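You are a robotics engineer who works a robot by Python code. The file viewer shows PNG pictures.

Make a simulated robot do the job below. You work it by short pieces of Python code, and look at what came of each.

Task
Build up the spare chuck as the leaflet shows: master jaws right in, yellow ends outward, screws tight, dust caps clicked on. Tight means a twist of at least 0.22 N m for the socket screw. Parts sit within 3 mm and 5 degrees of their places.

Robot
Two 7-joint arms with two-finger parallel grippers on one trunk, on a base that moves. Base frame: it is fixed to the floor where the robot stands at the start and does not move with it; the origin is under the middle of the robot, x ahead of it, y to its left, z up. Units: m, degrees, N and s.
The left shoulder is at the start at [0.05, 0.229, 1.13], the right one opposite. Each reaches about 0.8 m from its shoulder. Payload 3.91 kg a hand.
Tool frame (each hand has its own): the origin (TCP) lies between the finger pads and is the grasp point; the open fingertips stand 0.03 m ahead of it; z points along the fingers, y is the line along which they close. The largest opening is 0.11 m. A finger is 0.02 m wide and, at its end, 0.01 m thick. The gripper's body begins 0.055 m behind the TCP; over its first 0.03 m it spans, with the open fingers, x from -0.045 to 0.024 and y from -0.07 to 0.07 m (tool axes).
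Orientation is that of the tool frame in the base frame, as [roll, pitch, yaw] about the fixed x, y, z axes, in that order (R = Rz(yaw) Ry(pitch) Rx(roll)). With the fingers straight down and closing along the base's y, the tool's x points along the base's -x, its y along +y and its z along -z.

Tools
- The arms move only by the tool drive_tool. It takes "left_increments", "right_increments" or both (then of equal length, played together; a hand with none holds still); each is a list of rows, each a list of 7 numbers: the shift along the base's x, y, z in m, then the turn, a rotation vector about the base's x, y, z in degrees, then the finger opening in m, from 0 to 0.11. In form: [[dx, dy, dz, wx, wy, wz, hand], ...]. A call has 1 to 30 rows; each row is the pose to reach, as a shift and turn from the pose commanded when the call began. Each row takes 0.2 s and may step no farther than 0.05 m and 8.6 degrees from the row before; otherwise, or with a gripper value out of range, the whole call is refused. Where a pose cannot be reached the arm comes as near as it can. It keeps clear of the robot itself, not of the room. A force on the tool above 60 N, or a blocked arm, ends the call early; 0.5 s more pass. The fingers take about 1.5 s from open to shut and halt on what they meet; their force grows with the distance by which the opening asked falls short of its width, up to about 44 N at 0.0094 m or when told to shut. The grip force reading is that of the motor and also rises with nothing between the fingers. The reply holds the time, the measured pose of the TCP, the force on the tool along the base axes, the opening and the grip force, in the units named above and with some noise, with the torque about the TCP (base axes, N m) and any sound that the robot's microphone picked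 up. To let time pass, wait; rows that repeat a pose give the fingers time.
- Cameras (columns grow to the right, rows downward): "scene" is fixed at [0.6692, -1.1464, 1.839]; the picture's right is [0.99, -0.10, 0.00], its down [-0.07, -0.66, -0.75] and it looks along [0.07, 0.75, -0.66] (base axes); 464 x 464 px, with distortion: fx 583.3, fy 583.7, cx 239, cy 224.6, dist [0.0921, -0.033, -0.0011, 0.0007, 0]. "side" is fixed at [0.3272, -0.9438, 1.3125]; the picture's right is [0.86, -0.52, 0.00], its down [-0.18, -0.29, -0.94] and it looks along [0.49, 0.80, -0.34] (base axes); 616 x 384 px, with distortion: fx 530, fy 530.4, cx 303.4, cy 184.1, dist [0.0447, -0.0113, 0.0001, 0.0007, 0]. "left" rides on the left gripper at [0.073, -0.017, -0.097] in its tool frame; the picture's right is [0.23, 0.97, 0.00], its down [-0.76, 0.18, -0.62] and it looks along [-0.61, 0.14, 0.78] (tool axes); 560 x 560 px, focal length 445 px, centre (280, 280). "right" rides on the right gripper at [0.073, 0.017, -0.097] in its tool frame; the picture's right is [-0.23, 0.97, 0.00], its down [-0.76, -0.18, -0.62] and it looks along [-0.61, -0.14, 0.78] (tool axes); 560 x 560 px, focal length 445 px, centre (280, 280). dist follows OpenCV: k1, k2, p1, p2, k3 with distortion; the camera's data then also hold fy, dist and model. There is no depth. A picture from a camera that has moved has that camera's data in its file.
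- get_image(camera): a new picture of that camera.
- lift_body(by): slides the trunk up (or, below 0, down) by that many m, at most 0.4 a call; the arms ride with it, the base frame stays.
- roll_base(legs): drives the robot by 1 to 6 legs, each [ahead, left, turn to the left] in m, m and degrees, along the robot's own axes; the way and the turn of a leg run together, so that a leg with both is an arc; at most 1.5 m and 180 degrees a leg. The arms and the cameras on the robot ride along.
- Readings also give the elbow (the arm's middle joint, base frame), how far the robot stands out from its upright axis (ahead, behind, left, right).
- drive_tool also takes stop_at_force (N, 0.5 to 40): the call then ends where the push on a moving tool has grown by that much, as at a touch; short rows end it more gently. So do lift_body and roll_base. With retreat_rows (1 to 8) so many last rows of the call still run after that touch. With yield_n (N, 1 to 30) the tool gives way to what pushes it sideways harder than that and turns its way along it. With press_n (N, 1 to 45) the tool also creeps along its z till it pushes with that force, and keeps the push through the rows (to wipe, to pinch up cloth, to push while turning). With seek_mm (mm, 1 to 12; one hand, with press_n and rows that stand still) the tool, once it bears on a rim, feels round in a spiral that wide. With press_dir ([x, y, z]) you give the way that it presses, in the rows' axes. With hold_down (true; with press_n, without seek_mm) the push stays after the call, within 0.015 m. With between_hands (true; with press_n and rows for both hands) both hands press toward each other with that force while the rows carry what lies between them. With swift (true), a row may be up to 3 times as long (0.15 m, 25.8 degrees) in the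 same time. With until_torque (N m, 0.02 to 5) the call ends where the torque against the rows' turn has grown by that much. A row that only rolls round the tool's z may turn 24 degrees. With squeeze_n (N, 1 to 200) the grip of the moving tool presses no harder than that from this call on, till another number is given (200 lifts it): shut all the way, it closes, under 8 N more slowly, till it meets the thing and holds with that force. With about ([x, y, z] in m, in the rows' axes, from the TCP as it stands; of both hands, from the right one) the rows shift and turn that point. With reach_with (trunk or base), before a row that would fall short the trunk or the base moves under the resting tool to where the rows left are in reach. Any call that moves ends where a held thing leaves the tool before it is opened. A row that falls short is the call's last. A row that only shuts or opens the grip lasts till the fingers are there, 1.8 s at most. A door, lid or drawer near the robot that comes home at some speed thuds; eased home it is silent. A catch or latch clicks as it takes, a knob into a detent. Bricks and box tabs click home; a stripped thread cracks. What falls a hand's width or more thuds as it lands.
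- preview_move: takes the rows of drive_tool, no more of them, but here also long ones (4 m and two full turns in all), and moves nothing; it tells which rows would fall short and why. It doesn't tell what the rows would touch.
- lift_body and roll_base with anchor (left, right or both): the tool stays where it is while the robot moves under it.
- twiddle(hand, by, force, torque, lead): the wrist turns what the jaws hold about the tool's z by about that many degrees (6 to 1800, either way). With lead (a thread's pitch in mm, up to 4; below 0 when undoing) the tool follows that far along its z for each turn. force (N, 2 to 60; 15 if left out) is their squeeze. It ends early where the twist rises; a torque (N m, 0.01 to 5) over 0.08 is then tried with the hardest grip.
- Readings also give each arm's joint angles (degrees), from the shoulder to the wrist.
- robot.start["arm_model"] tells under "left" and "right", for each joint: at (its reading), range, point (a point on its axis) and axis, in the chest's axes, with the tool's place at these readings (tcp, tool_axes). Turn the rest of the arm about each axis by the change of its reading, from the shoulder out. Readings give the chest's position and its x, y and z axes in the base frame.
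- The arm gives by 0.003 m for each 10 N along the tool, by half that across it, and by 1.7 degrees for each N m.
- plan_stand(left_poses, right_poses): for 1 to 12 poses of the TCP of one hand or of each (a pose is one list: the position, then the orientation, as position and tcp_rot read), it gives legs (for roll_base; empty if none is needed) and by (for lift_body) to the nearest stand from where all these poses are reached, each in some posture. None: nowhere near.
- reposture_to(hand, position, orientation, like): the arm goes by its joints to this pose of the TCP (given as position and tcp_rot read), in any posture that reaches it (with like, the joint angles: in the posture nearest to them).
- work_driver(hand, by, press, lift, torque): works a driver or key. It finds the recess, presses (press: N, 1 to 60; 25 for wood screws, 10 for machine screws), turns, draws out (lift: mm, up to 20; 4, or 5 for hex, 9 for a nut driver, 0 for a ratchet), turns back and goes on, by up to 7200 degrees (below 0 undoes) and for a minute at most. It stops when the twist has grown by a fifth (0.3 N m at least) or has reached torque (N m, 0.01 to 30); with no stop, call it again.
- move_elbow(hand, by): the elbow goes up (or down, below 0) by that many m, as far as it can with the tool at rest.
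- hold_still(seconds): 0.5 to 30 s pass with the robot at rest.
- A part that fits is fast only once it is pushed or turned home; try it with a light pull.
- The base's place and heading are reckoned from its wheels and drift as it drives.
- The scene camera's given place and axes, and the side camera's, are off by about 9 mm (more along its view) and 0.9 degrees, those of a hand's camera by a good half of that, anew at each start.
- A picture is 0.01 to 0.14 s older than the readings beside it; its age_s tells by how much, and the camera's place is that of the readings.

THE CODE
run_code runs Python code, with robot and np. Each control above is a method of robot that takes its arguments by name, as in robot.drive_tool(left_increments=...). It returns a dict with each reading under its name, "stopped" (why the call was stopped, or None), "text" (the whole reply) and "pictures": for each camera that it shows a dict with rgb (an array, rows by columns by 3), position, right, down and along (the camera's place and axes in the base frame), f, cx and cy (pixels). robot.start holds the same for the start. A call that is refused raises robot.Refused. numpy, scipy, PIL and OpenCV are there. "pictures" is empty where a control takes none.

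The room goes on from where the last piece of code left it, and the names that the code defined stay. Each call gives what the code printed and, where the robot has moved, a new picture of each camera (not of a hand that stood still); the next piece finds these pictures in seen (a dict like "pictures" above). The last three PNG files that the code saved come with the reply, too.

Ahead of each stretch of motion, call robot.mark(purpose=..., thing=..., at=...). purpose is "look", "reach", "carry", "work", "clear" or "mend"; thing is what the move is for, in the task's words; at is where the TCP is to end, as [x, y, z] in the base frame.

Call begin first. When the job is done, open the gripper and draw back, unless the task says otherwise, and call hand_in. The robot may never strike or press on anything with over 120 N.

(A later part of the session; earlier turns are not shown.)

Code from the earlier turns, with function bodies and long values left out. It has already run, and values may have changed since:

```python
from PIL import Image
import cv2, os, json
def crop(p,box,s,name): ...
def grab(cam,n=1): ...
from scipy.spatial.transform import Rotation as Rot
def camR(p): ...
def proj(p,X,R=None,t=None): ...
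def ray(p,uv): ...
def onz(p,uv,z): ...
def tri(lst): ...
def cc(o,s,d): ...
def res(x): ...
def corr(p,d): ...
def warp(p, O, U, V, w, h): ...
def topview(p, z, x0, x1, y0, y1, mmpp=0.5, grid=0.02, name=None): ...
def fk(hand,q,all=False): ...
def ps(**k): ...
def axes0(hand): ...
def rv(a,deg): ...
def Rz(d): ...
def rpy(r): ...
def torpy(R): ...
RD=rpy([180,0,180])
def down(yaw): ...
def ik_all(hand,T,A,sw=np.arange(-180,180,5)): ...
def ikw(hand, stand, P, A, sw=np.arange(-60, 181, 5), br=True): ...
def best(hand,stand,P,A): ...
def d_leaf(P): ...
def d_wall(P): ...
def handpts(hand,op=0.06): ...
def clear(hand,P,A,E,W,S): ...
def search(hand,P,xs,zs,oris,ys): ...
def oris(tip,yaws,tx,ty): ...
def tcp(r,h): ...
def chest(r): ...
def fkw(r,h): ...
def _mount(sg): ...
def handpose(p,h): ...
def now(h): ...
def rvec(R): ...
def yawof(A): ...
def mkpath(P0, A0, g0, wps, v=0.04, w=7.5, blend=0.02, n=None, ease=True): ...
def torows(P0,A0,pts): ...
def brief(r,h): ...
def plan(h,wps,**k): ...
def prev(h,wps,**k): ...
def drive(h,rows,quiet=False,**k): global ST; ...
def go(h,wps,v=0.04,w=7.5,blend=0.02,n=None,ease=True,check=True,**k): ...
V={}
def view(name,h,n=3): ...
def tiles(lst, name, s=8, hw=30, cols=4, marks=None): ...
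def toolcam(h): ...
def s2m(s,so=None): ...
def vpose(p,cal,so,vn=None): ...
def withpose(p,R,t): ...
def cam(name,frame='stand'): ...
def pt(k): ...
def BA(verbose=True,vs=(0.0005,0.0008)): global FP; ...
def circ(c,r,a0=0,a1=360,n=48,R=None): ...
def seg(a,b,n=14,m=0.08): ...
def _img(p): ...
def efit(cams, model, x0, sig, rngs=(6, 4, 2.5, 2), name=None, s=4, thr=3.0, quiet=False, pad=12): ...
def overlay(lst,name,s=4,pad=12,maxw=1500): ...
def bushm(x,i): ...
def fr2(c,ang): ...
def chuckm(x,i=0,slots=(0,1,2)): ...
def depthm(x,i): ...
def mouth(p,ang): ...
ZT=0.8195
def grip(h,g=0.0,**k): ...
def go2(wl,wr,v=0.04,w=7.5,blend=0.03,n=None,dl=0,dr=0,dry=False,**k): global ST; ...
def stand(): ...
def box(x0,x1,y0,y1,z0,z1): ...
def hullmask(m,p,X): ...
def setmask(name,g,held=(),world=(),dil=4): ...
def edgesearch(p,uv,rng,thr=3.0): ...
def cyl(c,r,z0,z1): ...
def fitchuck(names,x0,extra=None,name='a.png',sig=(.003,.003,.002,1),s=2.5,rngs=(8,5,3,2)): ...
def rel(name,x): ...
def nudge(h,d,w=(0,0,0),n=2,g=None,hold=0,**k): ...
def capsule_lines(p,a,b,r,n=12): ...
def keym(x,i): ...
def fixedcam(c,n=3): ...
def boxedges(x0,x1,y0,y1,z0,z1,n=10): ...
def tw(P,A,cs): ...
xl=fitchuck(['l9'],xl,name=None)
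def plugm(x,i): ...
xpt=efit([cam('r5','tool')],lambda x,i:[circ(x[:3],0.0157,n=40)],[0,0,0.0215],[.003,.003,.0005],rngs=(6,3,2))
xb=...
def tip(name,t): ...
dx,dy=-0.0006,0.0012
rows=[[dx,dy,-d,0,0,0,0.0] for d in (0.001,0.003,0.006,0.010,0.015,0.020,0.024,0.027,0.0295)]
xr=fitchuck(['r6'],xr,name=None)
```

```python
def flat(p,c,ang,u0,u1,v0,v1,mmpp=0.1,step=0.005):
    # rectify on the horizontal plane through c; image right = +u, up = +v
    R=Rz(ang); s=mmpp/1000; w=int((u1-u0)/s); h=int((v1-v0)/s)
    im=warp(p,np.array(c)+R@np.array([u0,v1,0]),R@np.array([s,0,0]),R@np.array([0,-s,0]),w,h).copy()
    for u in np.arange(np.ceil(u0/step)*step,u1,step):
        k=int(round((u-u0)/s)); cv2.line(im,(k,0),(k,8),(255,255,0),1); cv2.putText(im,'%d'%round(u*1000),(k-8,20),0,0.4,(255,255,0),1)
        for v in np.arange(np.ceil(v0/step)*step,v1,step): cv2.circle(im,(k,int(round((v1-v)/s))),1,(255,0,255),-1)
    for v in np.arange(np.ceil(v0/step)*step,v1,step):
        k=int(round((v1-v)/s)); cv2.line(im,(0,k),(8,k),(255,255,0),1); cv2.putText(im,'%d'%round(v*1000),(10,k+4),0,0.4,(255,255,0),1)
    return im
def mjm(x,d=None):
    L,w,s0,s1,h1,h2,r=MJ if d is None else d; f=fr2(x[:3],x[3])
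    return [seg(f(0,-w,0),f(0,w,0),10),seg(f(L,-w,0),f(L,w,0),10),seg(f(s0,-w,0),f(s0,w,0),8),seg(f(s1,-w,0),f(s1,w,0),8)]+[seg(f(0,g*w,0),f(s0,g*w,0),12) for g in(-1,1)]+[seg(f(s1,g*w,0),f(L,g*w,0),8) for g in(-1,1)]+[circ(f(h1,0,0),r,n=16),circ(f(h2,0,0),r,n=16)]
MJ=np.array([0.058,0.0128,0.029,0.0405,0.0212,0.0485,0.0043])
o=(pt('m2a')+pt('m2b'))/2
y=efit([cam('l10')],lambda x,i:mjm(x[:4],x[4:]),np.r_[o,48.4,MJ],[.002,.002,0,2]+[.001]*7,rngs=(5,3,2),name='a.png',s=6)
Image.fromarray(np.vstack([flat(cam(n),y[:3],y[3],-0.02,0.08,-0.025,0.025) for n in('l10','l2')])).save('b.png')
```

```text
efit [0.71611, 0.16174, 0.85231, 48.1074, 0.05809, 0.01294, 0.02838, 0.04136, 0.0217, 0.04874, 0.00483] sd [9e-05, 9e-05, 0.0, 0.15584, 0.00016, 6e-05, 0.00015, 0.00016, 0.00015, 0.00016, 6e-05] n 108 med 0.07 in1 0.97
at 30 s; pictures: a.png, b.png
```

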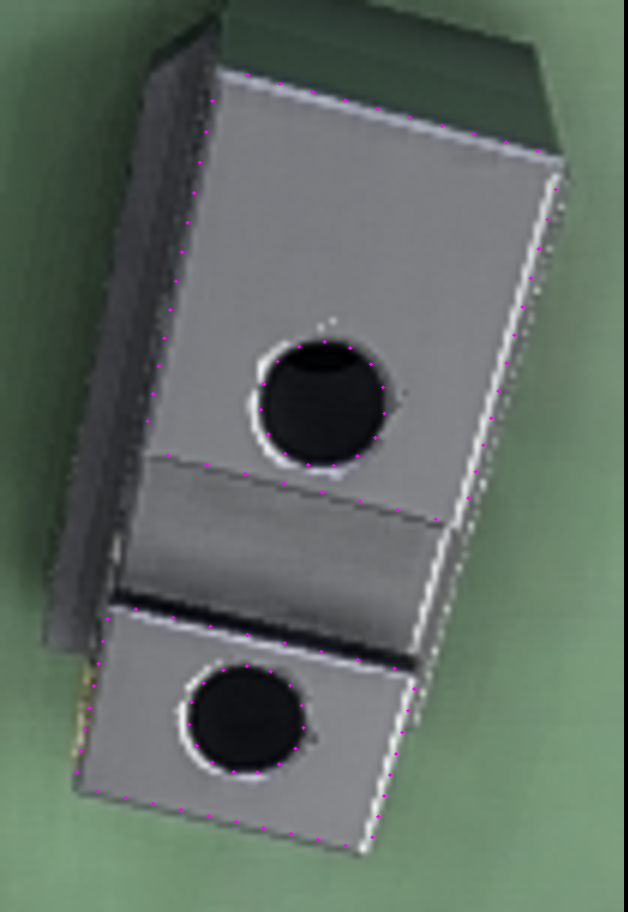

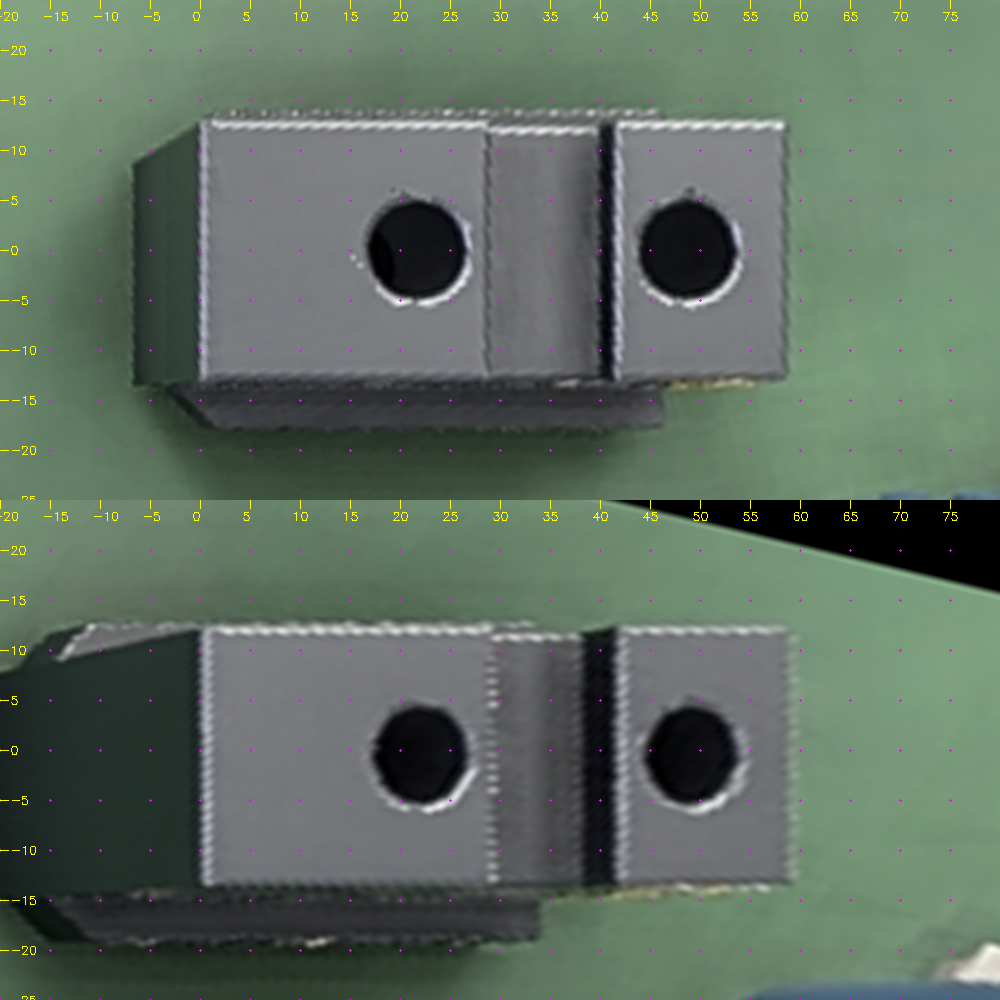

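```python
MJ=np.array([0.058,0.01295,0.0284,0.0414,0.0216,0.0486,0.0048]); m2=y[:4].copy()
robot.mark(purpose='clear',thing='brass plug',at=[0.734,-0.327,0.985])
drive('right',[[0,0,0.001,0,0,0,0.038],[0,0,0.002,0,0,0,0.046],[0,0,0.012,0,0,0,0.046],[0,0,0.032,0,0,0,0.046]],quiet=True); view('r7','right')
g2=fr2(m2[:3],m2[3])(0.027,0,0); g2[2]=ZT+0.033-0.010+0.0296
robot.mark(purpose='reach',thing='master jaws',at=[0.6785,-0.165,0.94])
go2([(g2+[0,0,0.04],down(m2[3]),0.044),(g2,None,None)],[([0.70,-0.21,0.985],down(-60),None),([0.6785,-0.165,0.94],down(-86.7),0.044)],v=0.03,dl=6)
view('l11','left'); view('r8','right')
def mjfit(name,x0,frame='stand',sig=(.003,.003,.0005,3),out='a.png',rngs=(8,5,3,2),s=4):
    return efit([cam(name)],lambda x,i:mjm(x),x0,sig,name=out,rngs=rngs,s=s)
setmask('l11',0.044); a=mjfit('l11',m2); P,A=handpose(V['l11'],'left'); print(A.T@(fr2(a[:3],a[3])(0.027,0,0)-P),a[3]-yawof(A))
setmask('r8',0.044); m1=mjfit('r8',[0.68,-0.1919,0.8535,93.3],sig=(.003,.003,.001,3),out='b.png')
```

```text
34.2 | [0.7346, 0.1808, 0.8732] | [179.9, 0.0, -131.7] | [-0.1, -0.4, 0.4] | [0.02, 0.0, -0.02] | 0.0447 | 0.0 | [83.4, 81.2, -96.1, 113.0, -96.0, 78.9, -98.7] | [0.4781, 0.3209, 1.1254]
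  >> ["left joints allow a turn about the tool's z of: [70.0, -270.0]", "right joints allow a turn about the tool's z of: [210.0, -180.0]"]
  cam-tcp [0.7344 0.1798 0.8748] yaw 48.32 z-axis [-0.0003  0.0027 -1.    ]
34.2 | [0.6786, -0.1649, 0.9407] | [-179.9, 0.2, 93.1] | [0.9, 0.3, -0.4] | [0.0, 0.0, 0.01] | 0.0441 | 0.0 | [100.1, 6.8, -99.5, 108.7, -83.0, 79.2, 6.7] | [0.7105, -0.4605, 1.185]
  >> ["left joints allow a turn about the tool's z of: [70.0, -270.0]", "right joints allow a turn about the tool's z of: [210.0, -180.0]"]
  cam-tcp [ 0.6784 -0.1635  0.941 ] yaw -86.95 z-axis [-0.0025 -0.0036 -1.    ]
efit [0.71681, 0.16148, 0.8538, 48.10239] sd [0.0001, 0.00013, 0.00022, 0.12585] n 107 med 0.31 in1 0.92
[-0.0016  0.0008  0.021 ] -0.21960318242429366
efit [0.6807, -0.19134, 0.85408, 94.96452] sd [0.00015, 0.00024, 0.00051, 0.21107] n 108 med 0.59 in1 0.72
at 34 s; pictures: scene, right, left, side, a.png, b.png
```

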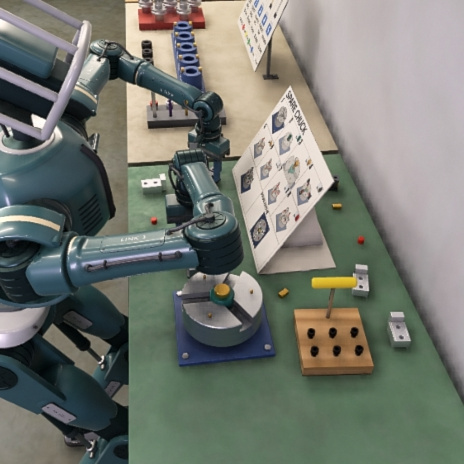

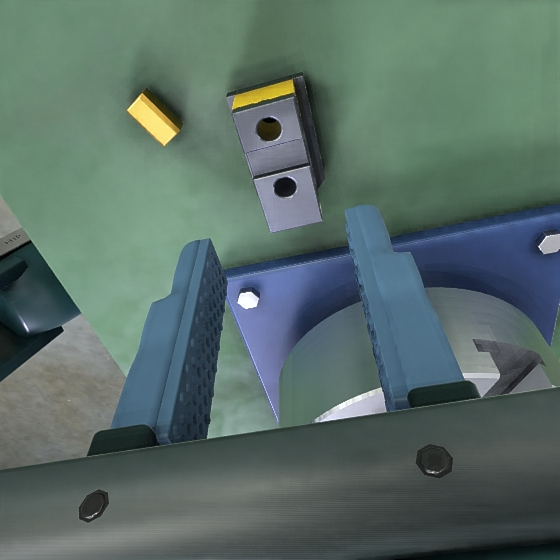

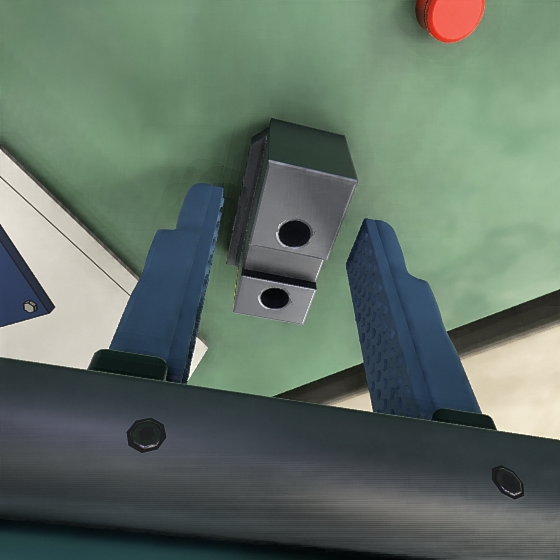

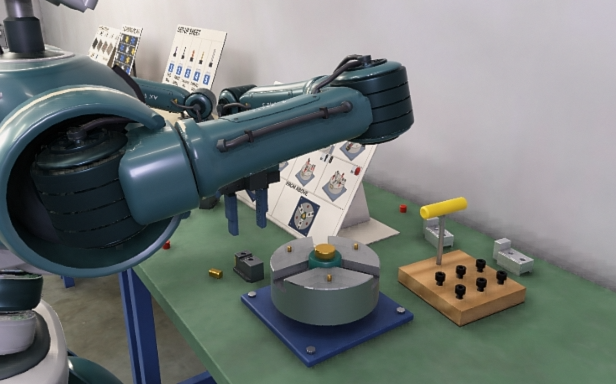

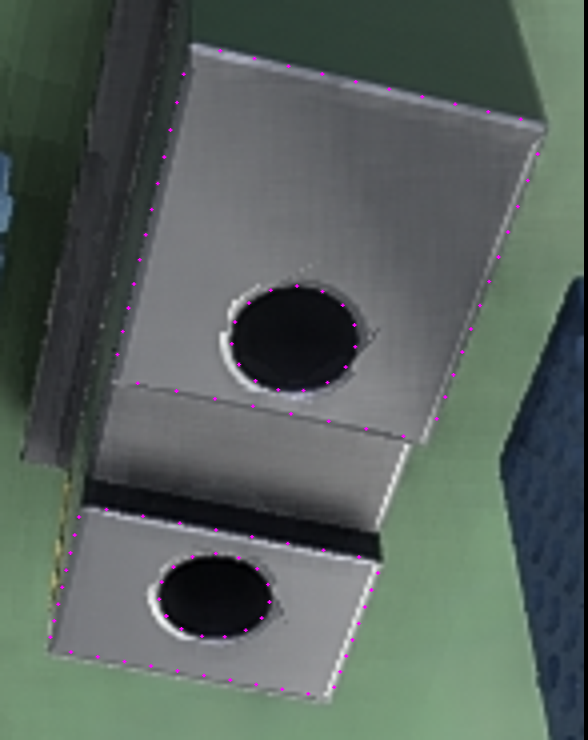

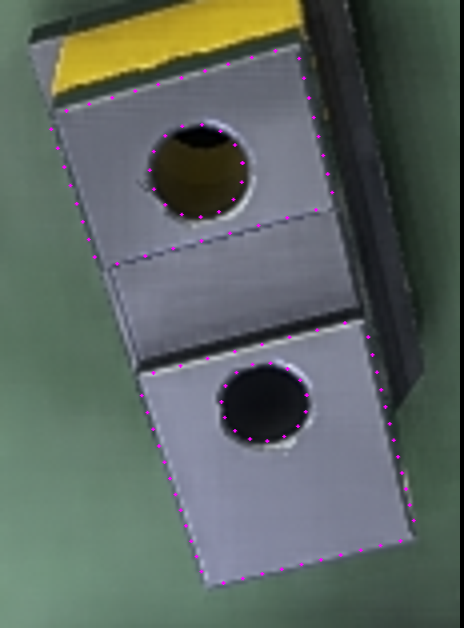

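```python
g1=fr2(m1[:3],m1[3])(0.027,0,0); g1[2]=m1[2]-0.009+0.0296; print(g1)
robot.mark(purpose='reach',thing='master jaws',at=g1.tolist())
P,A=now('left')
go2([(P+[0,0,-0.0005],None,0.03),(None,None,0.0)],[(g1+[0,0,0.03],down(m1[3]-180-0.3),0.042),(g1,None,None)],v=0.025)
view('r9','right'); setmask('r9',0.042); a=mjfit('r9',m1,sig=(.003,.003,.001,3)); P,A=handpose(V['r9'],'right'); print(A.T@(fr2(a[:3],a[3])(0.027,0,0)-P),a[3]-yawof(A))
```

```text
[ 0.6784 -0.1644  0.8747]
35.5 | [0.7344, 0.181, 0.8727] | [180.0, 0.0, -131.7] | [0.1, 1.4, -0.1] | [-0.02, 0.01, 0.02] | 0.0261 | 43.8 | [83.4, 81.3, -96.1, 113.1, -96.1, 78.8, -98.6] | [0.4781, 0.3209, 1.1254]
  >> ["left joints allow a turn about the tool's z of: [70.0, -270.0]", "right joints allow a turn about the tool's z of: [160.0, -170.0]"]
  cam-tcp [0.7344 0.1795 0.873 ] yaw 48.36 z-axis [ 0.0012  0.0015 -1.    ]
35.5 | [0.6775, -0.1643, 0.8715] | [179.8, -0.2, 95.0] | [-0.8, 0.7, -0.2] | [0.0, 0.01, -0.01] | 0.0425 | 0.2 | [93.5, 5.7, -106.3, 107.7, -91.7, 73.6, 6.3] | [0.7114, -0.4536, 1.1481]
  >> ["left joints allow a turn about the tool's z of: [70.0, -270.0]", "right joints allow a turn about the tool's z of: [160.0, -170.0]"]
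  cam-tcp [ 0.6779 -0.1652  0.8737] yaw -85.14 z-axis [ 0.0027  0.0043 -1.    ]
efit [0.68074, -0.1909, 0.85566, 94.25888] sd [0.00011, 0.00015, 0.00024, 0.16322] n 102 med 0.49 in1 0.75
[0.001  0.0009 0.018 ] 179.39932606856877
at 36 s; pictures: scene, right, left, side, a.png
```

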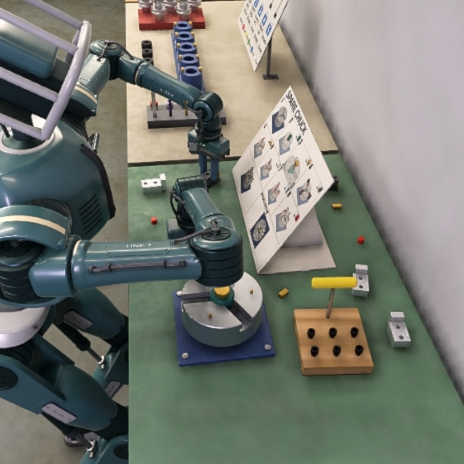

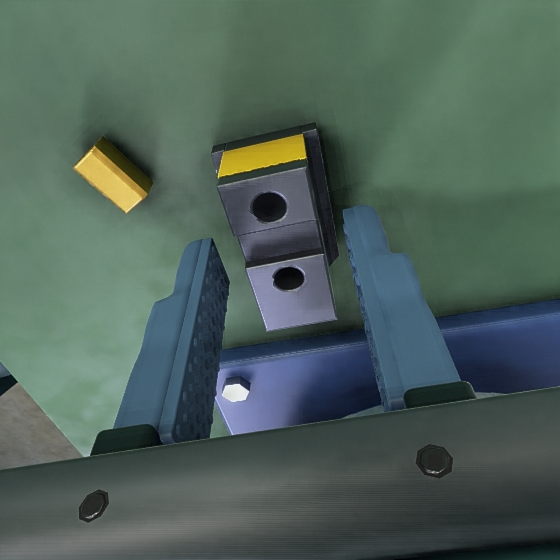

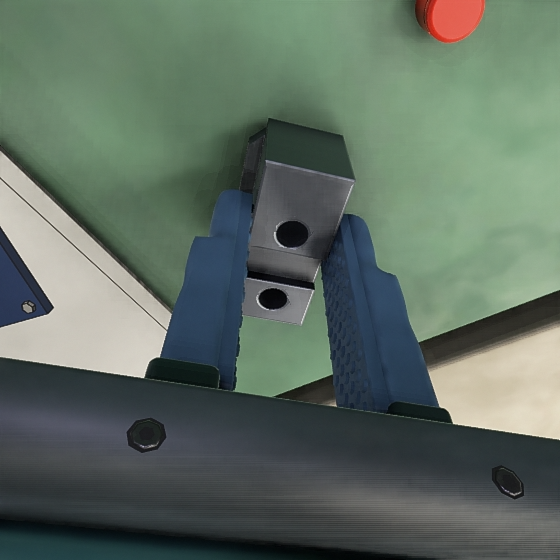

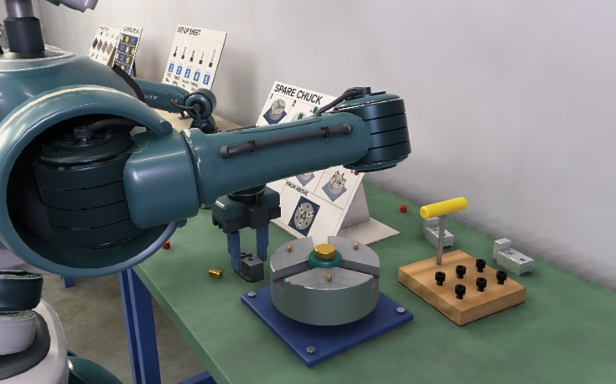

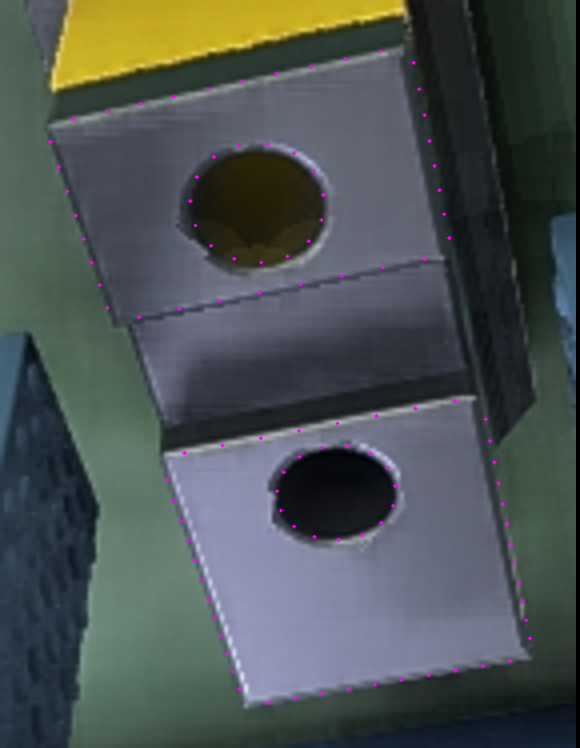

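```python
drive('right',[[0.0005,0,0.001,0,0,0,0.034],[0.0005,0,0.001,0,0,0,0.0]])
view('r10','right',5); view('l12','left',5)
def toolw(name):
    # tool-frame camera re-expressed with z up: x->-x, z->-z  (like the hand at yaw 0, TCP at origin)
    c=cam(name,'tool'); q=withpose(c,RD@camR(c),RD@np.array(c['position']))
    if 'mask' in V[name]: q['mask']=V[name]['mask']
    return q
a=flat(toolw('l12'),[-0.0255,0,-0.0205],0,-0.03,0.07,-0.025,0.025,0.08)
b=flat(toolw('r10'),[0.026,0,-0.0205],180,-0.01,0.09,-0.025,0.025,0.08)
Image.fromarray(np.vstack([a,b])).save('a.png')
```

```text
36.2 | [0.6776, -0.1653, 0.8739] | [179.8, -0.2, 95.0] | [0.3, 0.1, 1.5] | [0.02, -0.04, -0.04] | 0.0258 | 44.2 | [93.6, 5.7, -106.2, 107.7, -91.6, 73.7, 6.3] | [0.7166, -0.4496, 1.149]
  >> ["right joints allow a turn about the tool's z of: [160.0, -170.0]"]
Traceback (most recent call last):
  File "code39", line 11, in <module>
    Image.fromarray(np.vstack([a,b])).save('a.png')
                    ~~~~~~~~~^^^^^^^
ValueError: all the input array dimensions except for the concatenation axis must match exactly, but along dimension 1, the array at index 0 has size 1250 and the array at index 1 has size 1249
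at 36 s; pictures: scene, right, side
```

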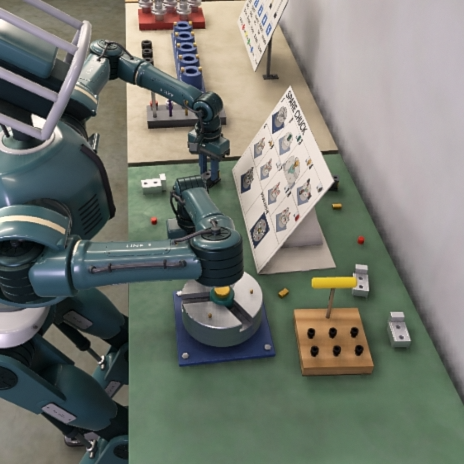

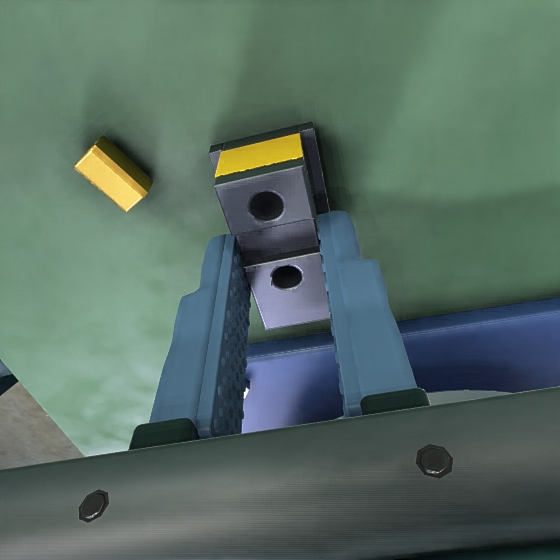

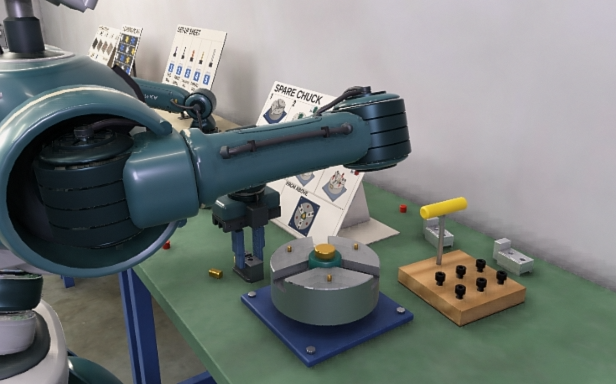

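```python
def vst(L,name):
    w=max(a.shape[1] for a in L); Image.fromarray(np.vstack([np.pad(a,((0,3),(0,w-a.shape[1]),(0,0))) for a in L])).save(name)
def hst(L,name):
    h=max(a.shape[0] for a in L); Image.fromarray(np.hstack([np.pad(a,((0,h-a.shape[0]),(0,3),(0,0))) for a in L])).save(name)
vst([a,b],'a.png')
```

```text
at 36 s; pictures: a.png
```

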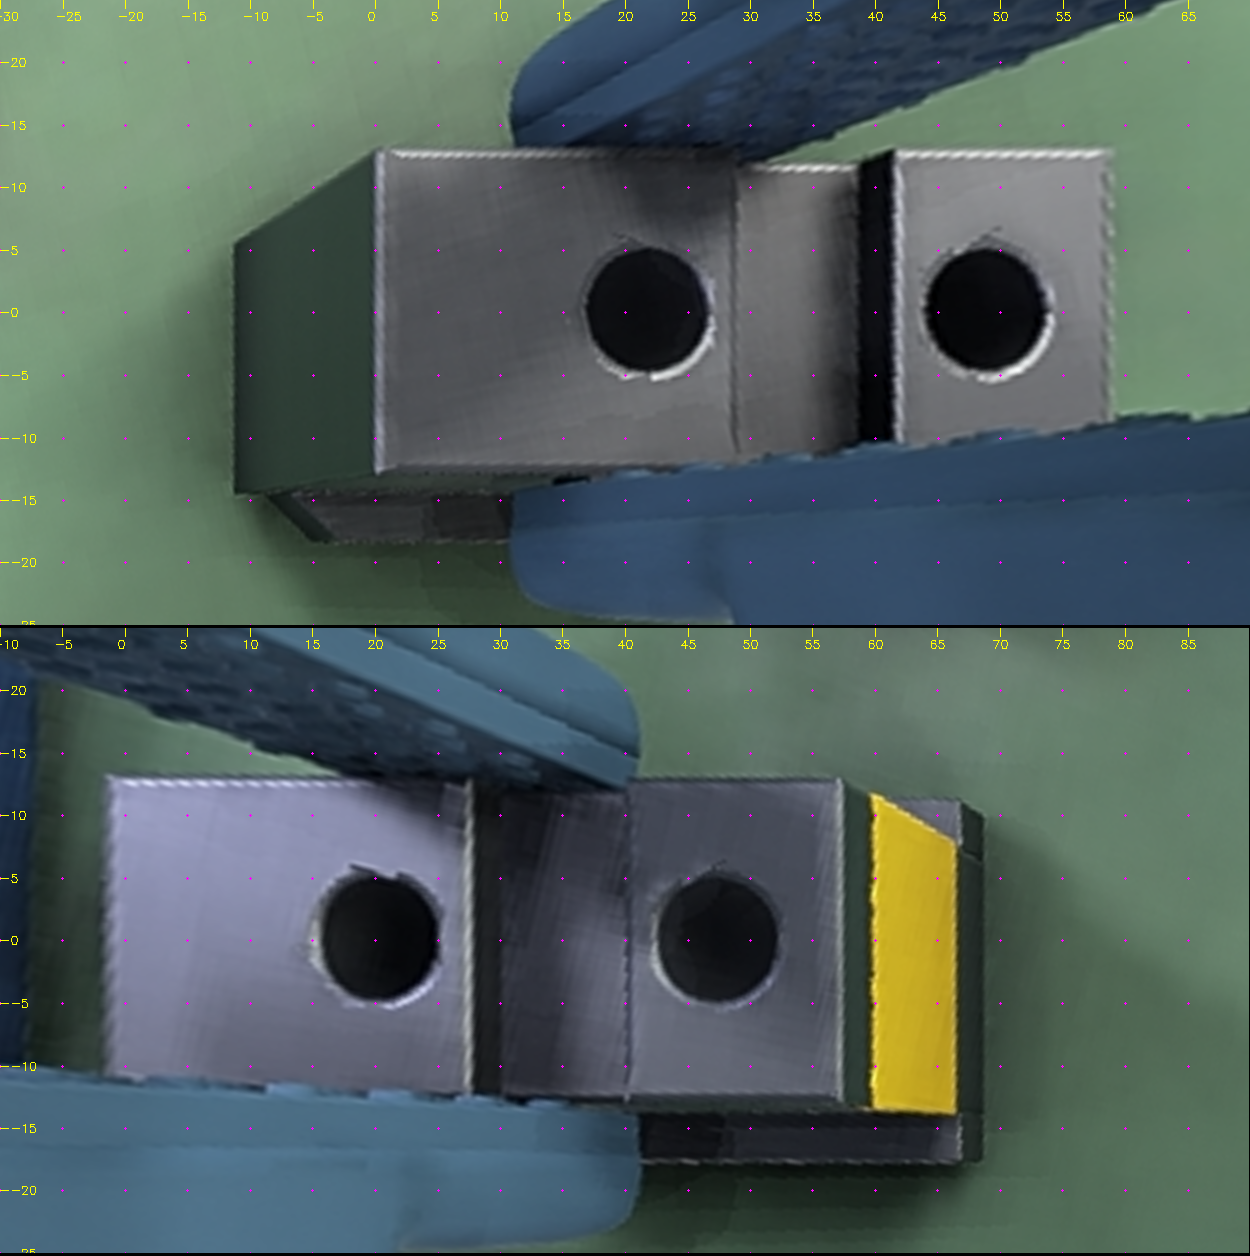

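```python
CH=np.array([0.7338,-0.3274,0.910,2.75])
def pol(a,r,z,v=0,c=None):
    c=CH if c is None else c; return np.array([c[0],c[1],z])+Rz(c[3]+a)@np.array([r,v,0])
robot.mark(purpose='carry',thing='master jaw',at=pol(-60,0.118,0.9445).tolist())
go('right',[([0.68,-0.17,0.96],down(-92),None),([0.695,-0.215,1.003],down(-120),None),(pol(-60,0.10,1.003),down(-225),None),(pol(-60,0.123,0.985),down(-237.25),None),(pol(-60,0.119,0.9455),None,None)],v=0.035,w=8,blend=0.02)
view('r11','right')
```

```text
41.6 | [0.7984, -0.4298, 0.9456] | [179.8, 0.0, -57.2] | [0.1, 0.7, -3.7] | [-0.02, 0.02, 0.01] | 0.0258 | 44.5 | [109.9, 47.7, -114.2, 106.8, -79.7, 77.9, 111.7] | [0.6148, -0.6584, 1.1968]
  >> ["right joints allow a turn about the tool's z of: [60.0, -280.0]"]
  cam-tcp [ 0.7993 -0.4294  0.9464] yaw 122.81 z-axis [-0.0039 -0.0041 -1.    ]
at 42 s; pictures: scene, right, side
```

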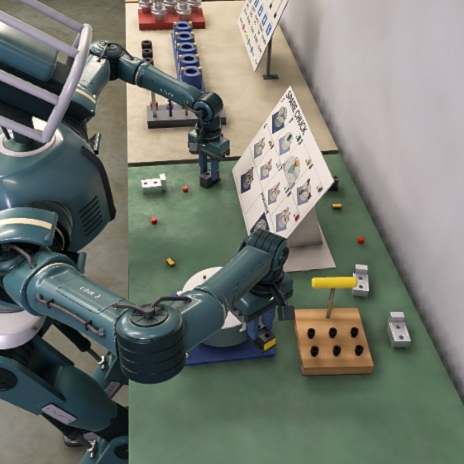

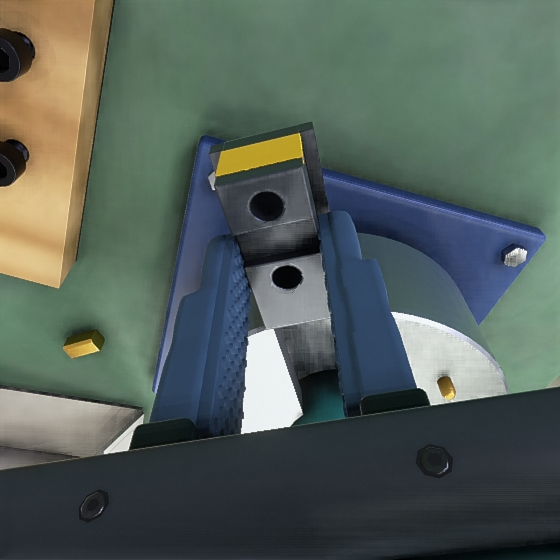

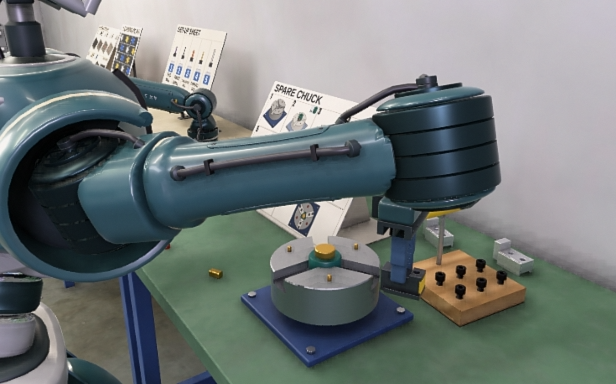

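```python
# dims: R(top edge), w, rb, zfloor, rn, nip radius, nip top z, plate half, plate top z, Rbody, bolt half, bolt top z, bolt radius
CD=np.array([0.0846,0.01335,0.0259,-0.0207,0.0622,0.003,0.0082,0.1,-0.080,0.085])
def occ(X,extra=()):
    r=np.hypot(X[...,0],X[...,1]); z=X[...,2]
    o=(r<0.0843)&(z<-0.0005)&(z>-0.08)&~((r<0.0264)&(z>-0.038))
    for a in(60,180,300):
        u=X[...,0]*np.cos(np.radians(a))+X[...,1]*np.sin(np.radians(a)); v=-X[...,0]*np.sin(np.radians(a))+X[...,1]*np.cos(np.radians(a))
        o&=~((u>0)&(abs(v)<0.0139)&(z>-0.0215))
    for f in extra: o|=f(X)
    return o
def o_bush(X): r=np.hypot(X[...,0],X[...,1]); return ((r<0.0263)&(X[...,2]<0.0125)&(X[...,2]>-0.04))
def o_plug(X): r=np.hypot(X[...,0],X[...,1]); return ((r<0.017)&(X[...,2]<0.0225)&(X[...,2]>0))
def o_box(a,u0,u1,w,z0,z1):
    def f(X):
        Y=X@Rz(a); return (Y[...,0]>u0)&(Y[...,0]<u1)&(abs(Y[...,1])<w)&(Y[...,2]>z0)&(Y[...,2]<z1)
    return f
def chuck_local(d,camloc):
    R,w,rb,zf,rn,nr,nz,ph,pz,Rb=d; out=[]; pc={'position':camloc}
    for a in(60,180,300):
        f=fr2([0,0,0],a); out+=[circ([0,0,0],R,a+12,a+108,30),circ([0,0,0],rb,a+36,a+84,8),circ([0,0,zf],Rb,a-7,a+7,8),circ([0,0,zf],rb,a-24,a+24,8)]
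        for sg in(-1,1): out.append(seg(f(0.0222,sg*w,0),f(0.0835,sg*w,0),22,0.04))
        c=Rz(a-60)@np.array([rn,0,0]); out+=capsule_lines(pc,c+[0,0,0.0005],c+[0,0,0.0062],nr,5)
        az=np.degrees(np.arctan2(*(camloc-c)[[1,0]])); out.append(circ(c,nr,az-55,az+55,6))
    for a in(0,90,180,270):
        f=fr2([0,0,0],a); n=Rz(a)[:,0]; zz=pz if (camloc-f(ph,0,pz))@n<0 else pz-0.0105
        out.append(seg(f(ph,-0.1,zz),f(ph,0.1,zz),24,0.04))
    az=np.degrees(np.arctan2(camloc[1],camloc[0])); rr=np.hypot(*camloc[:2]); da=np.degrees(np.arccos(min(0.999,0.085/rr)))*0.9
    out.append(circ([0,0,pz],Rb,az-da,az+da,20)*(1 if rr>0.1 else 0.5))
    return out
def xform(x):
    R=Rz(x[3]) if len(x)==4 else Rot.from_rotvec(np.radians([x[4],x[5],0])).as_matrix()@Rz(x[3]); return R,np.array(x[:3])
def visible(X,camloc,extra):
    t=np.r_[np.arange(0.002,0.03,0.001),np.arange(0.03,0.25,0.003)]; D=camloc-X; D/=np.linalg.norm(D,axis=1)[:,None]
    return ~occ(X[:,None,:]+t[None,:,None]*D[:,None,:],extra).any(1)
def chuckmodel(p,x0,extra,skip=()):
    R,t=xform(x0); cl=R.T@(np.array(p['position'])-t); L=chuck_local(CD,cl); keep=[]
    for j,c in enumerate(L):
        if j in skip: continue
        v=visible(c,cl,extra); W=c@R.T+t; uv=proj(p,W); v&=((W-p['position'])@p['along']>0.02)&(uv>0).all(1)&(uv<p['rgb'].shape[1]).all(1)
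        if 'mask' in p: i=np.clip(uv.astype(int),0,559); v&=~p['mask'][i[:,1],i[:,0]]
        idx=np.nonzero(v)[0]
        for run in np.split(idx,np.nonzero(np.diff(idx)>1)[0]+1):
            if len(run)>=3: keep.append((j,run))
    def m(x,d=None):
        R,t=xform(x); LL=L if d is None else chuck_local(d,cl); return [LL[j][run]@R.T+t for j,run in keep]
    return m
def jawbox(x0,x1,zt,H=0.033): return [box(x0,x1,-0.013,0.013,zt,zt+H),box(x0,x1,-0.018,0.018,zt+H-0.006,zt+H)]
setmask('r1',0.11); setmask('r0',0.11); setmask('r7',0.046); setmask('r11',0.026,jawbox(-0.0274,0.0314,0.02)); setmask('r6',0.032,[cyl([0,0],0.016,0.0215,0.032)]); setmask('l9',0.064)
NV=[('r1',()),('r0',()),('l5',()),('l8',(o_bush,)),('l9',(o_bush,)),('r5',(o_bush,)),('r7',(o_bush,o_plug)),('r8',(o_bush,o_plug)),('r11',(o_bush,o_plug))]
CS=[cam(n) for n,e in NV]; x0=np.r_[CH,0,0]
XS=[efit([CS[i]],lambda x,k,m=chuckmodel(CS[i],x0,NV[i][1]):m(x),x0,[.002,.002,.002,.3,.15,.15],rngs=(6,4),quiet=True) for i in range(len(NV))]
MS=[chuckmodel(CS[i],XS[i],NV[i][1]) for i in range(len(NV))]
import time as _t; t0=_t.time()
for it in range(3):
    CD=efit(CS,lambda d,i:MS[i](XS[i],d),CD,[.001,.001,.001,.002,.001,.0005,0,.002,.002,0],rngs=(4,2.5) if it==0 else (2.5,),quiet=it<2)
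    MS=[chuckmodel(CS[i],XS[i],NV[i][1]) for i in range(len(NV))]
    XS=[efit([CS[i]],lambda x,k:MS[i](x),np.r_[XS[i][:4],0,0],[.002,.002,.002,.3,.15,.15],rngs=(3,2),quiet=it<2) for i in range(len(NV))]
print(_t.time()-t0)
overlay([(CS[-1],MS[-1](XS[-1]))],'a.png',3); overlay([(CS[6],MS[6](XS[6]))],'b.png',2.5)
```

```text
efit [0.08463, 0.01338, 0.02584, -0.02147, 0.06222, 0.00312, 0.0082, 0.09977, -0.07999, 0.085] sd [3e-05, 1e-05, 4e-05, 0.0001, 2e-05, 2e-05, 0.0, 5e-05, 0.0001, 0.0] n 1589 med 0.17 in1 0.91
efit [0.7337, -0.3265, 0.91081, 2.75573, -0.05857, 0.16339] sd [8e-05, 6e-05, 0.00029, 0.05265, 0.07647, 0.10737] n 270 med 0.14 in1 0.98
efit [0.73334, -0.32763, 0.91134, 2.9866, 0.01308, -0.00789] sd [0.0005, 0.00029, 0.00046, 0.13028, 0.10767, 0.1255] n 241 med 0.27 in1 0.83
efit [0.73272, -0.32682, 0.91041, 2.79103, -0.09151, 0.17089] sd [4e-05, 4e-05, 0.00012, 0.03827, 0.0748, 0.11085] n 163 med 0.10 in1 0.98
efit [0.73314, -0.32799, 0.9105, 2.87822, -0.22389, 0.15604] sd [4e-05, 3e-05, 8e-05, 0.03349, 0.06201, 0.06921] n 149 med 0.20 in1 0.95
efit [0.73399, -0.3267, 0.90955, 2.79353, -0.1081, 0.25054] sd [5e-05, 3e-05, 0.00011, 0.03726, 0.07335, 0.08662] n 186 med 0.20 in1 0.98
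efit [0.73339, -0.32719, 0.91208, 2.76704, 0.1151, 0.18625] sd [5e-05, 3e-05, 0.0001, 0.03436, 0.06868, 0.08909] n 212 med 0.16 in1 0.90
efit [0.73326, -0.32722, 0.91192, 2.84135, 0.06123, 0.18497] sd [5e-05, 3e-05, 0.0001, 0.03477, 0.06621, 0.08376] n 206 med 0.15 in1 0.90
efit [0.73282, -0.33039, 0.90855, 2.79447, -0.09024, -0.11673] sd [0.00017, 0.00024, 0.00028, 0.11022, 0.10831, 0.08587] n 62 med 0.20 in1 1.00
efit [0.7327, -0.3262, 0.91119, 2.88162, 0.17725, -0.27875] sd [0.00017, 0.00019, 0.00024, 0.11505, 0.12179, 0.08552] n 81 med 0.23 in1 0.85
13.194450378417969
at 42 s; pictures: a.png, b.png
```

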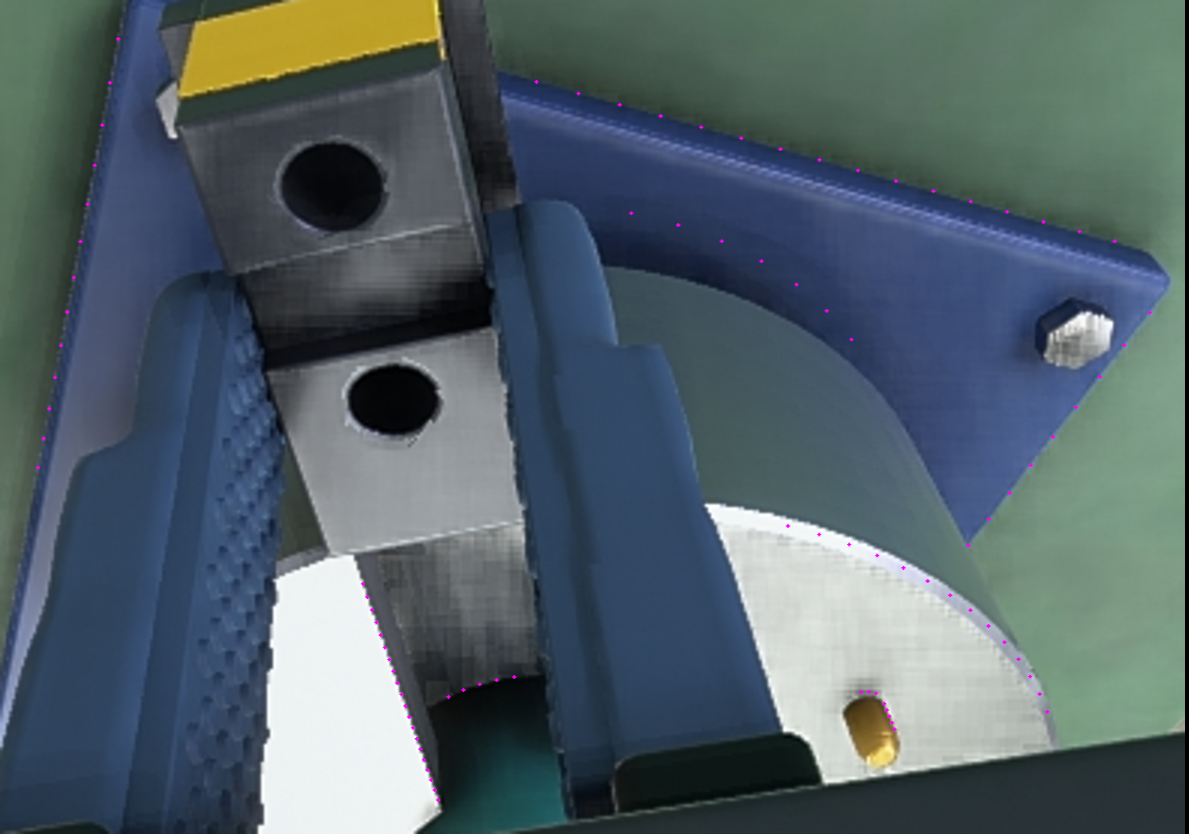

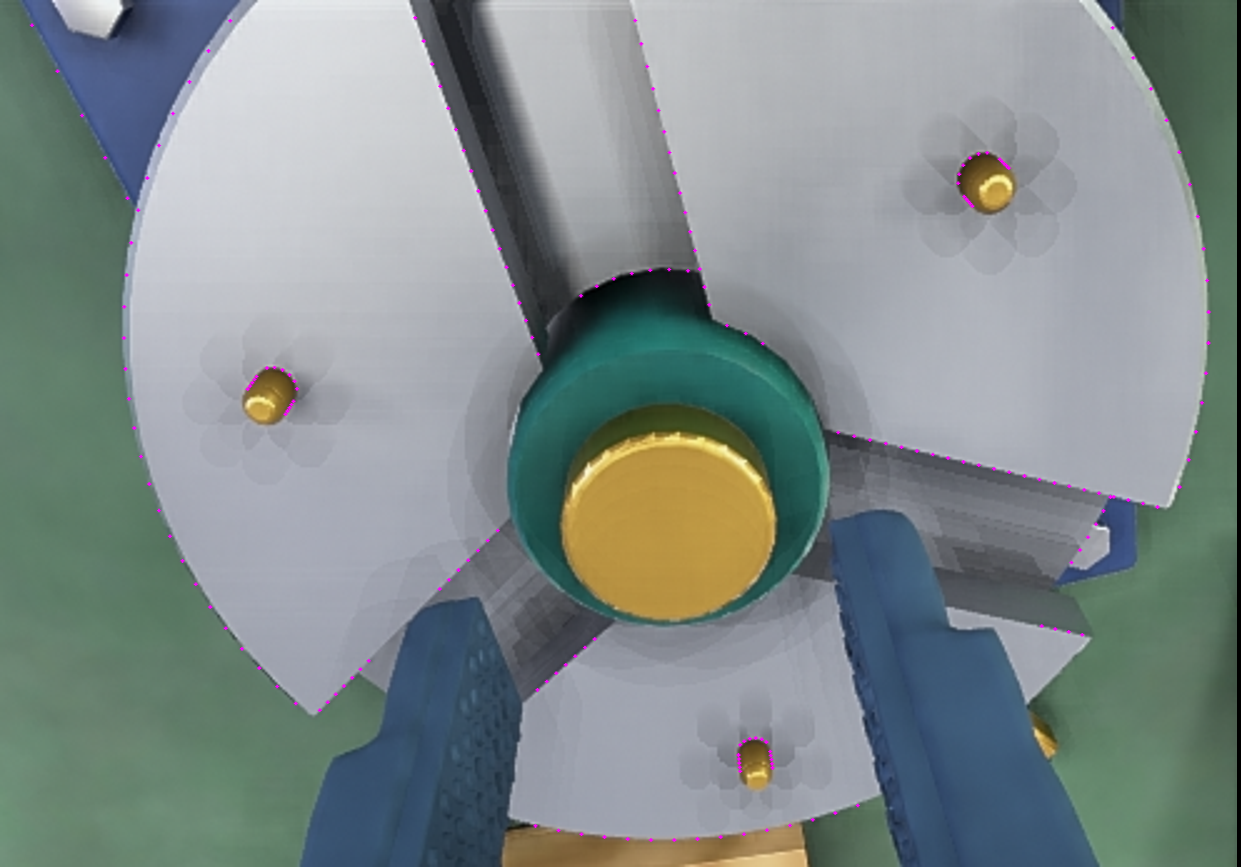

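```python
CD=np.r_[CD[:9],0.085,0.0015]; CD[0]=0.0835
def chuck_local(d,camloc):
    R,w,rb,zf,rn,nr,nz,ph,pz,Rb,ch=d; out=[]; pc={'position':camloc}
    for a in(60,180,300):
        f=fr2([0,0,0],a); out+=[circ([0,0,0],R,a+12,a+108,30),circ([0,0,-ch],Rb,a+12,a+108,30),circ([0,0,0],rb,a+36,a+84,8),circ([0,0,zf],Rb,a-7,a+7,8),circ([0,0,zf],rb,a-24,a+24,8)]
        for sg in(-1,1): out.append(seg(f(0.0222,sg*w,0),f(0.0825,sg*w,0),26,0.04))
        c=Rz(a-60)@np.array([rn,0,0]); out+=capsule_lines(pc,c+[0,0,0.0005],c+[0,0,0.0062],nr,5)
        az=np.degrees(np.arctan2(*(camloc-c)[[1,0]])); out.append(circ(c,nr,az-55,az+55,6))
    for a in(0,90,180,270):
        f=fr2([0,0,0],a); n=Rz(a)[:,0]; zz=pz if (camloc-f(ph,0,pz))@n<0 else pz-0.0105
        out.append(seg(f(ph,-0.1,zz),f(ph,0.1,zz),24,0.04))
    return out
def chuckmodel(p,x0,extra,skip=()):
    R,t=xform(x0); cl=R.T@(np.array(p['position'])-t); L=chuck_local(CD,cl); keep=[]
    for j,c in enumerate(L):
        if j in skip: continue
        v=visible(c,cl,extra); W=c@R.T+t; uv=proj(p,W); v&=((W-p['position'])@p['along']>0.02)&(uv>0).all(1)&(uv<p['rgb'].shape[1]).all(1)
        if j<30 and j%10<2:
            a,b=proj(p,L[j-j%10]@R.T+t),proj(p,L[j-j%10+1]@R.T+t); tg=np.gradient(a,axis=0); tg/=np.linalg.norm(tg,axis=1)[:,None]
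            sep=abs((a-b)[:,0]*tg[:,1]-(a-b)[:,1]*tg[:,0])
            v&=(sep>3)|((sep<0.7)&(j%10==0))
        if 'mask' in p: i=np.clip(uv.astype(int),0,559); v&=~p['mask'][i[:,1],i[:,0]]
        idx=np.nonzero(v)[0]
        for run in np.split(idx,np.nonzero(np.diff(idx)>1)[0]+1):
            if len(run)>=3: keep.append((j,run))
    def m(x,d=None):
        R,t=xform(x); LL=L if d is None else chuck_local(d,cl); return [LL[j][run]@R.T+t for j,run in keep]
    return m
SG6=[.002,.002,.002,.4,.3,.3]
for it in range(3):
    MS=[chuckmodel(CS[i],XS[i],NV[i][1]) for i in range(len(NV))]
    CD=efit(CS,lambda d,i:MS[i](XS[i],d),CD,[.001,.001,.001,.002,0,.0005,0,.002,.002,.001,.0005],rngs=(2,),quiet=it<2)
    MS=[chuckmodel(CS[i],XS[i],NV[i][1]) for i in range(len(NV))]
    XS=[efit([CS[i]],lambda x,k:MS[i](x),XS[i],SG6,rngs=(2,1.5),quiet=it<2) for i in range(len(NV))]
overlay([(CS[-1],MS[-1](XS[-1]))],'a.png',3)
```

```text
efit [0.08372, 0.01339, 0.02583, -0.02194, 0.06222, 0.00312, 0.0082, 0.09967, -0.08031, 0.08524, 0.00147] sd [2e-05, 1e-05, 4e-05, 9e-05, 0.0, 2e-05, 0.0, 5e-05, 0.0001, 3e-05, 0.00013] n 1517 med 0.10 in1 0.99
efit [0.73364, -0.32651, 0.91131, 2.7504, -0.1274, 0.17631] sd [8e-05, 6e-05, 0.00037, 0.05201, 0.08465, 0.13534] n 231 med 0.09 in1 1.00
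efit [0.73339, -0.32771, 0.9115, 2.72616, -0.12387, 0.25902] sd [0.00048, 0.00026, 0.00041, 0.13301, 0.12317, 0.15434] n 194 med 0.12 in1 1.00
efit [0.73274, -0.3268, 0.91052, 2.80797, 0.04398, -0.09683] sd [4e-05, 3e-05, 0.00012, 0.03788, 0.10393, 0.13765] n 164 med 0.08 in1 1.00
efit [0.73314, -0.32799, 0.91074, 2.89965, 0.0085, -0.09152] sd [4e-05, 2e-05, 6e-05, 0.03086, 0.05985, 0.06562] n 162 med 0.10 in1 0.99
efit [0.73398, -0.32669, 0.90969, 2.7962, -0.01221, -0.18432] sd [4e-05, 3e-05, 8e-05, 0.03846, 0.09175, 0.08742] n 189 med 0.10 in1 1.00
efit [0.73339, -0.32721, 0.9122, 2.77594, 0.0405, -0.13166] sd [4e-05, 3e-05, 8e-05, 0.03214, 0.06938, 0.09069] n 219 med 0.10 in1 1.00
efit [0.73325, -0.32724, 0.91209, 2.81854, -0.11914, -0.15372] sd [4e-05, 3e-05, 8e-05, 0.03276, 0.06962, 0.08402] n 210 med 0.08 in1 1.00
efit [0.73189, -0.33008, 0.90905, 3.06987, -0.42882, -0.58927] sd [0.00019, 0.00025, 0.00029, 0.12046, 0.14116, 0.09697] n 50 med 0.16 in1 0.98
efit [0.73261, -0.32613, 0.91171, 2.70253, -0.0485, -0.54918] sd [0.00015, 0.00014, 0.00021, 0.10469, 0.08924, 0.07931] n 106 med 0.14 in1 0.99
at 42 s; pictures: a.png
```

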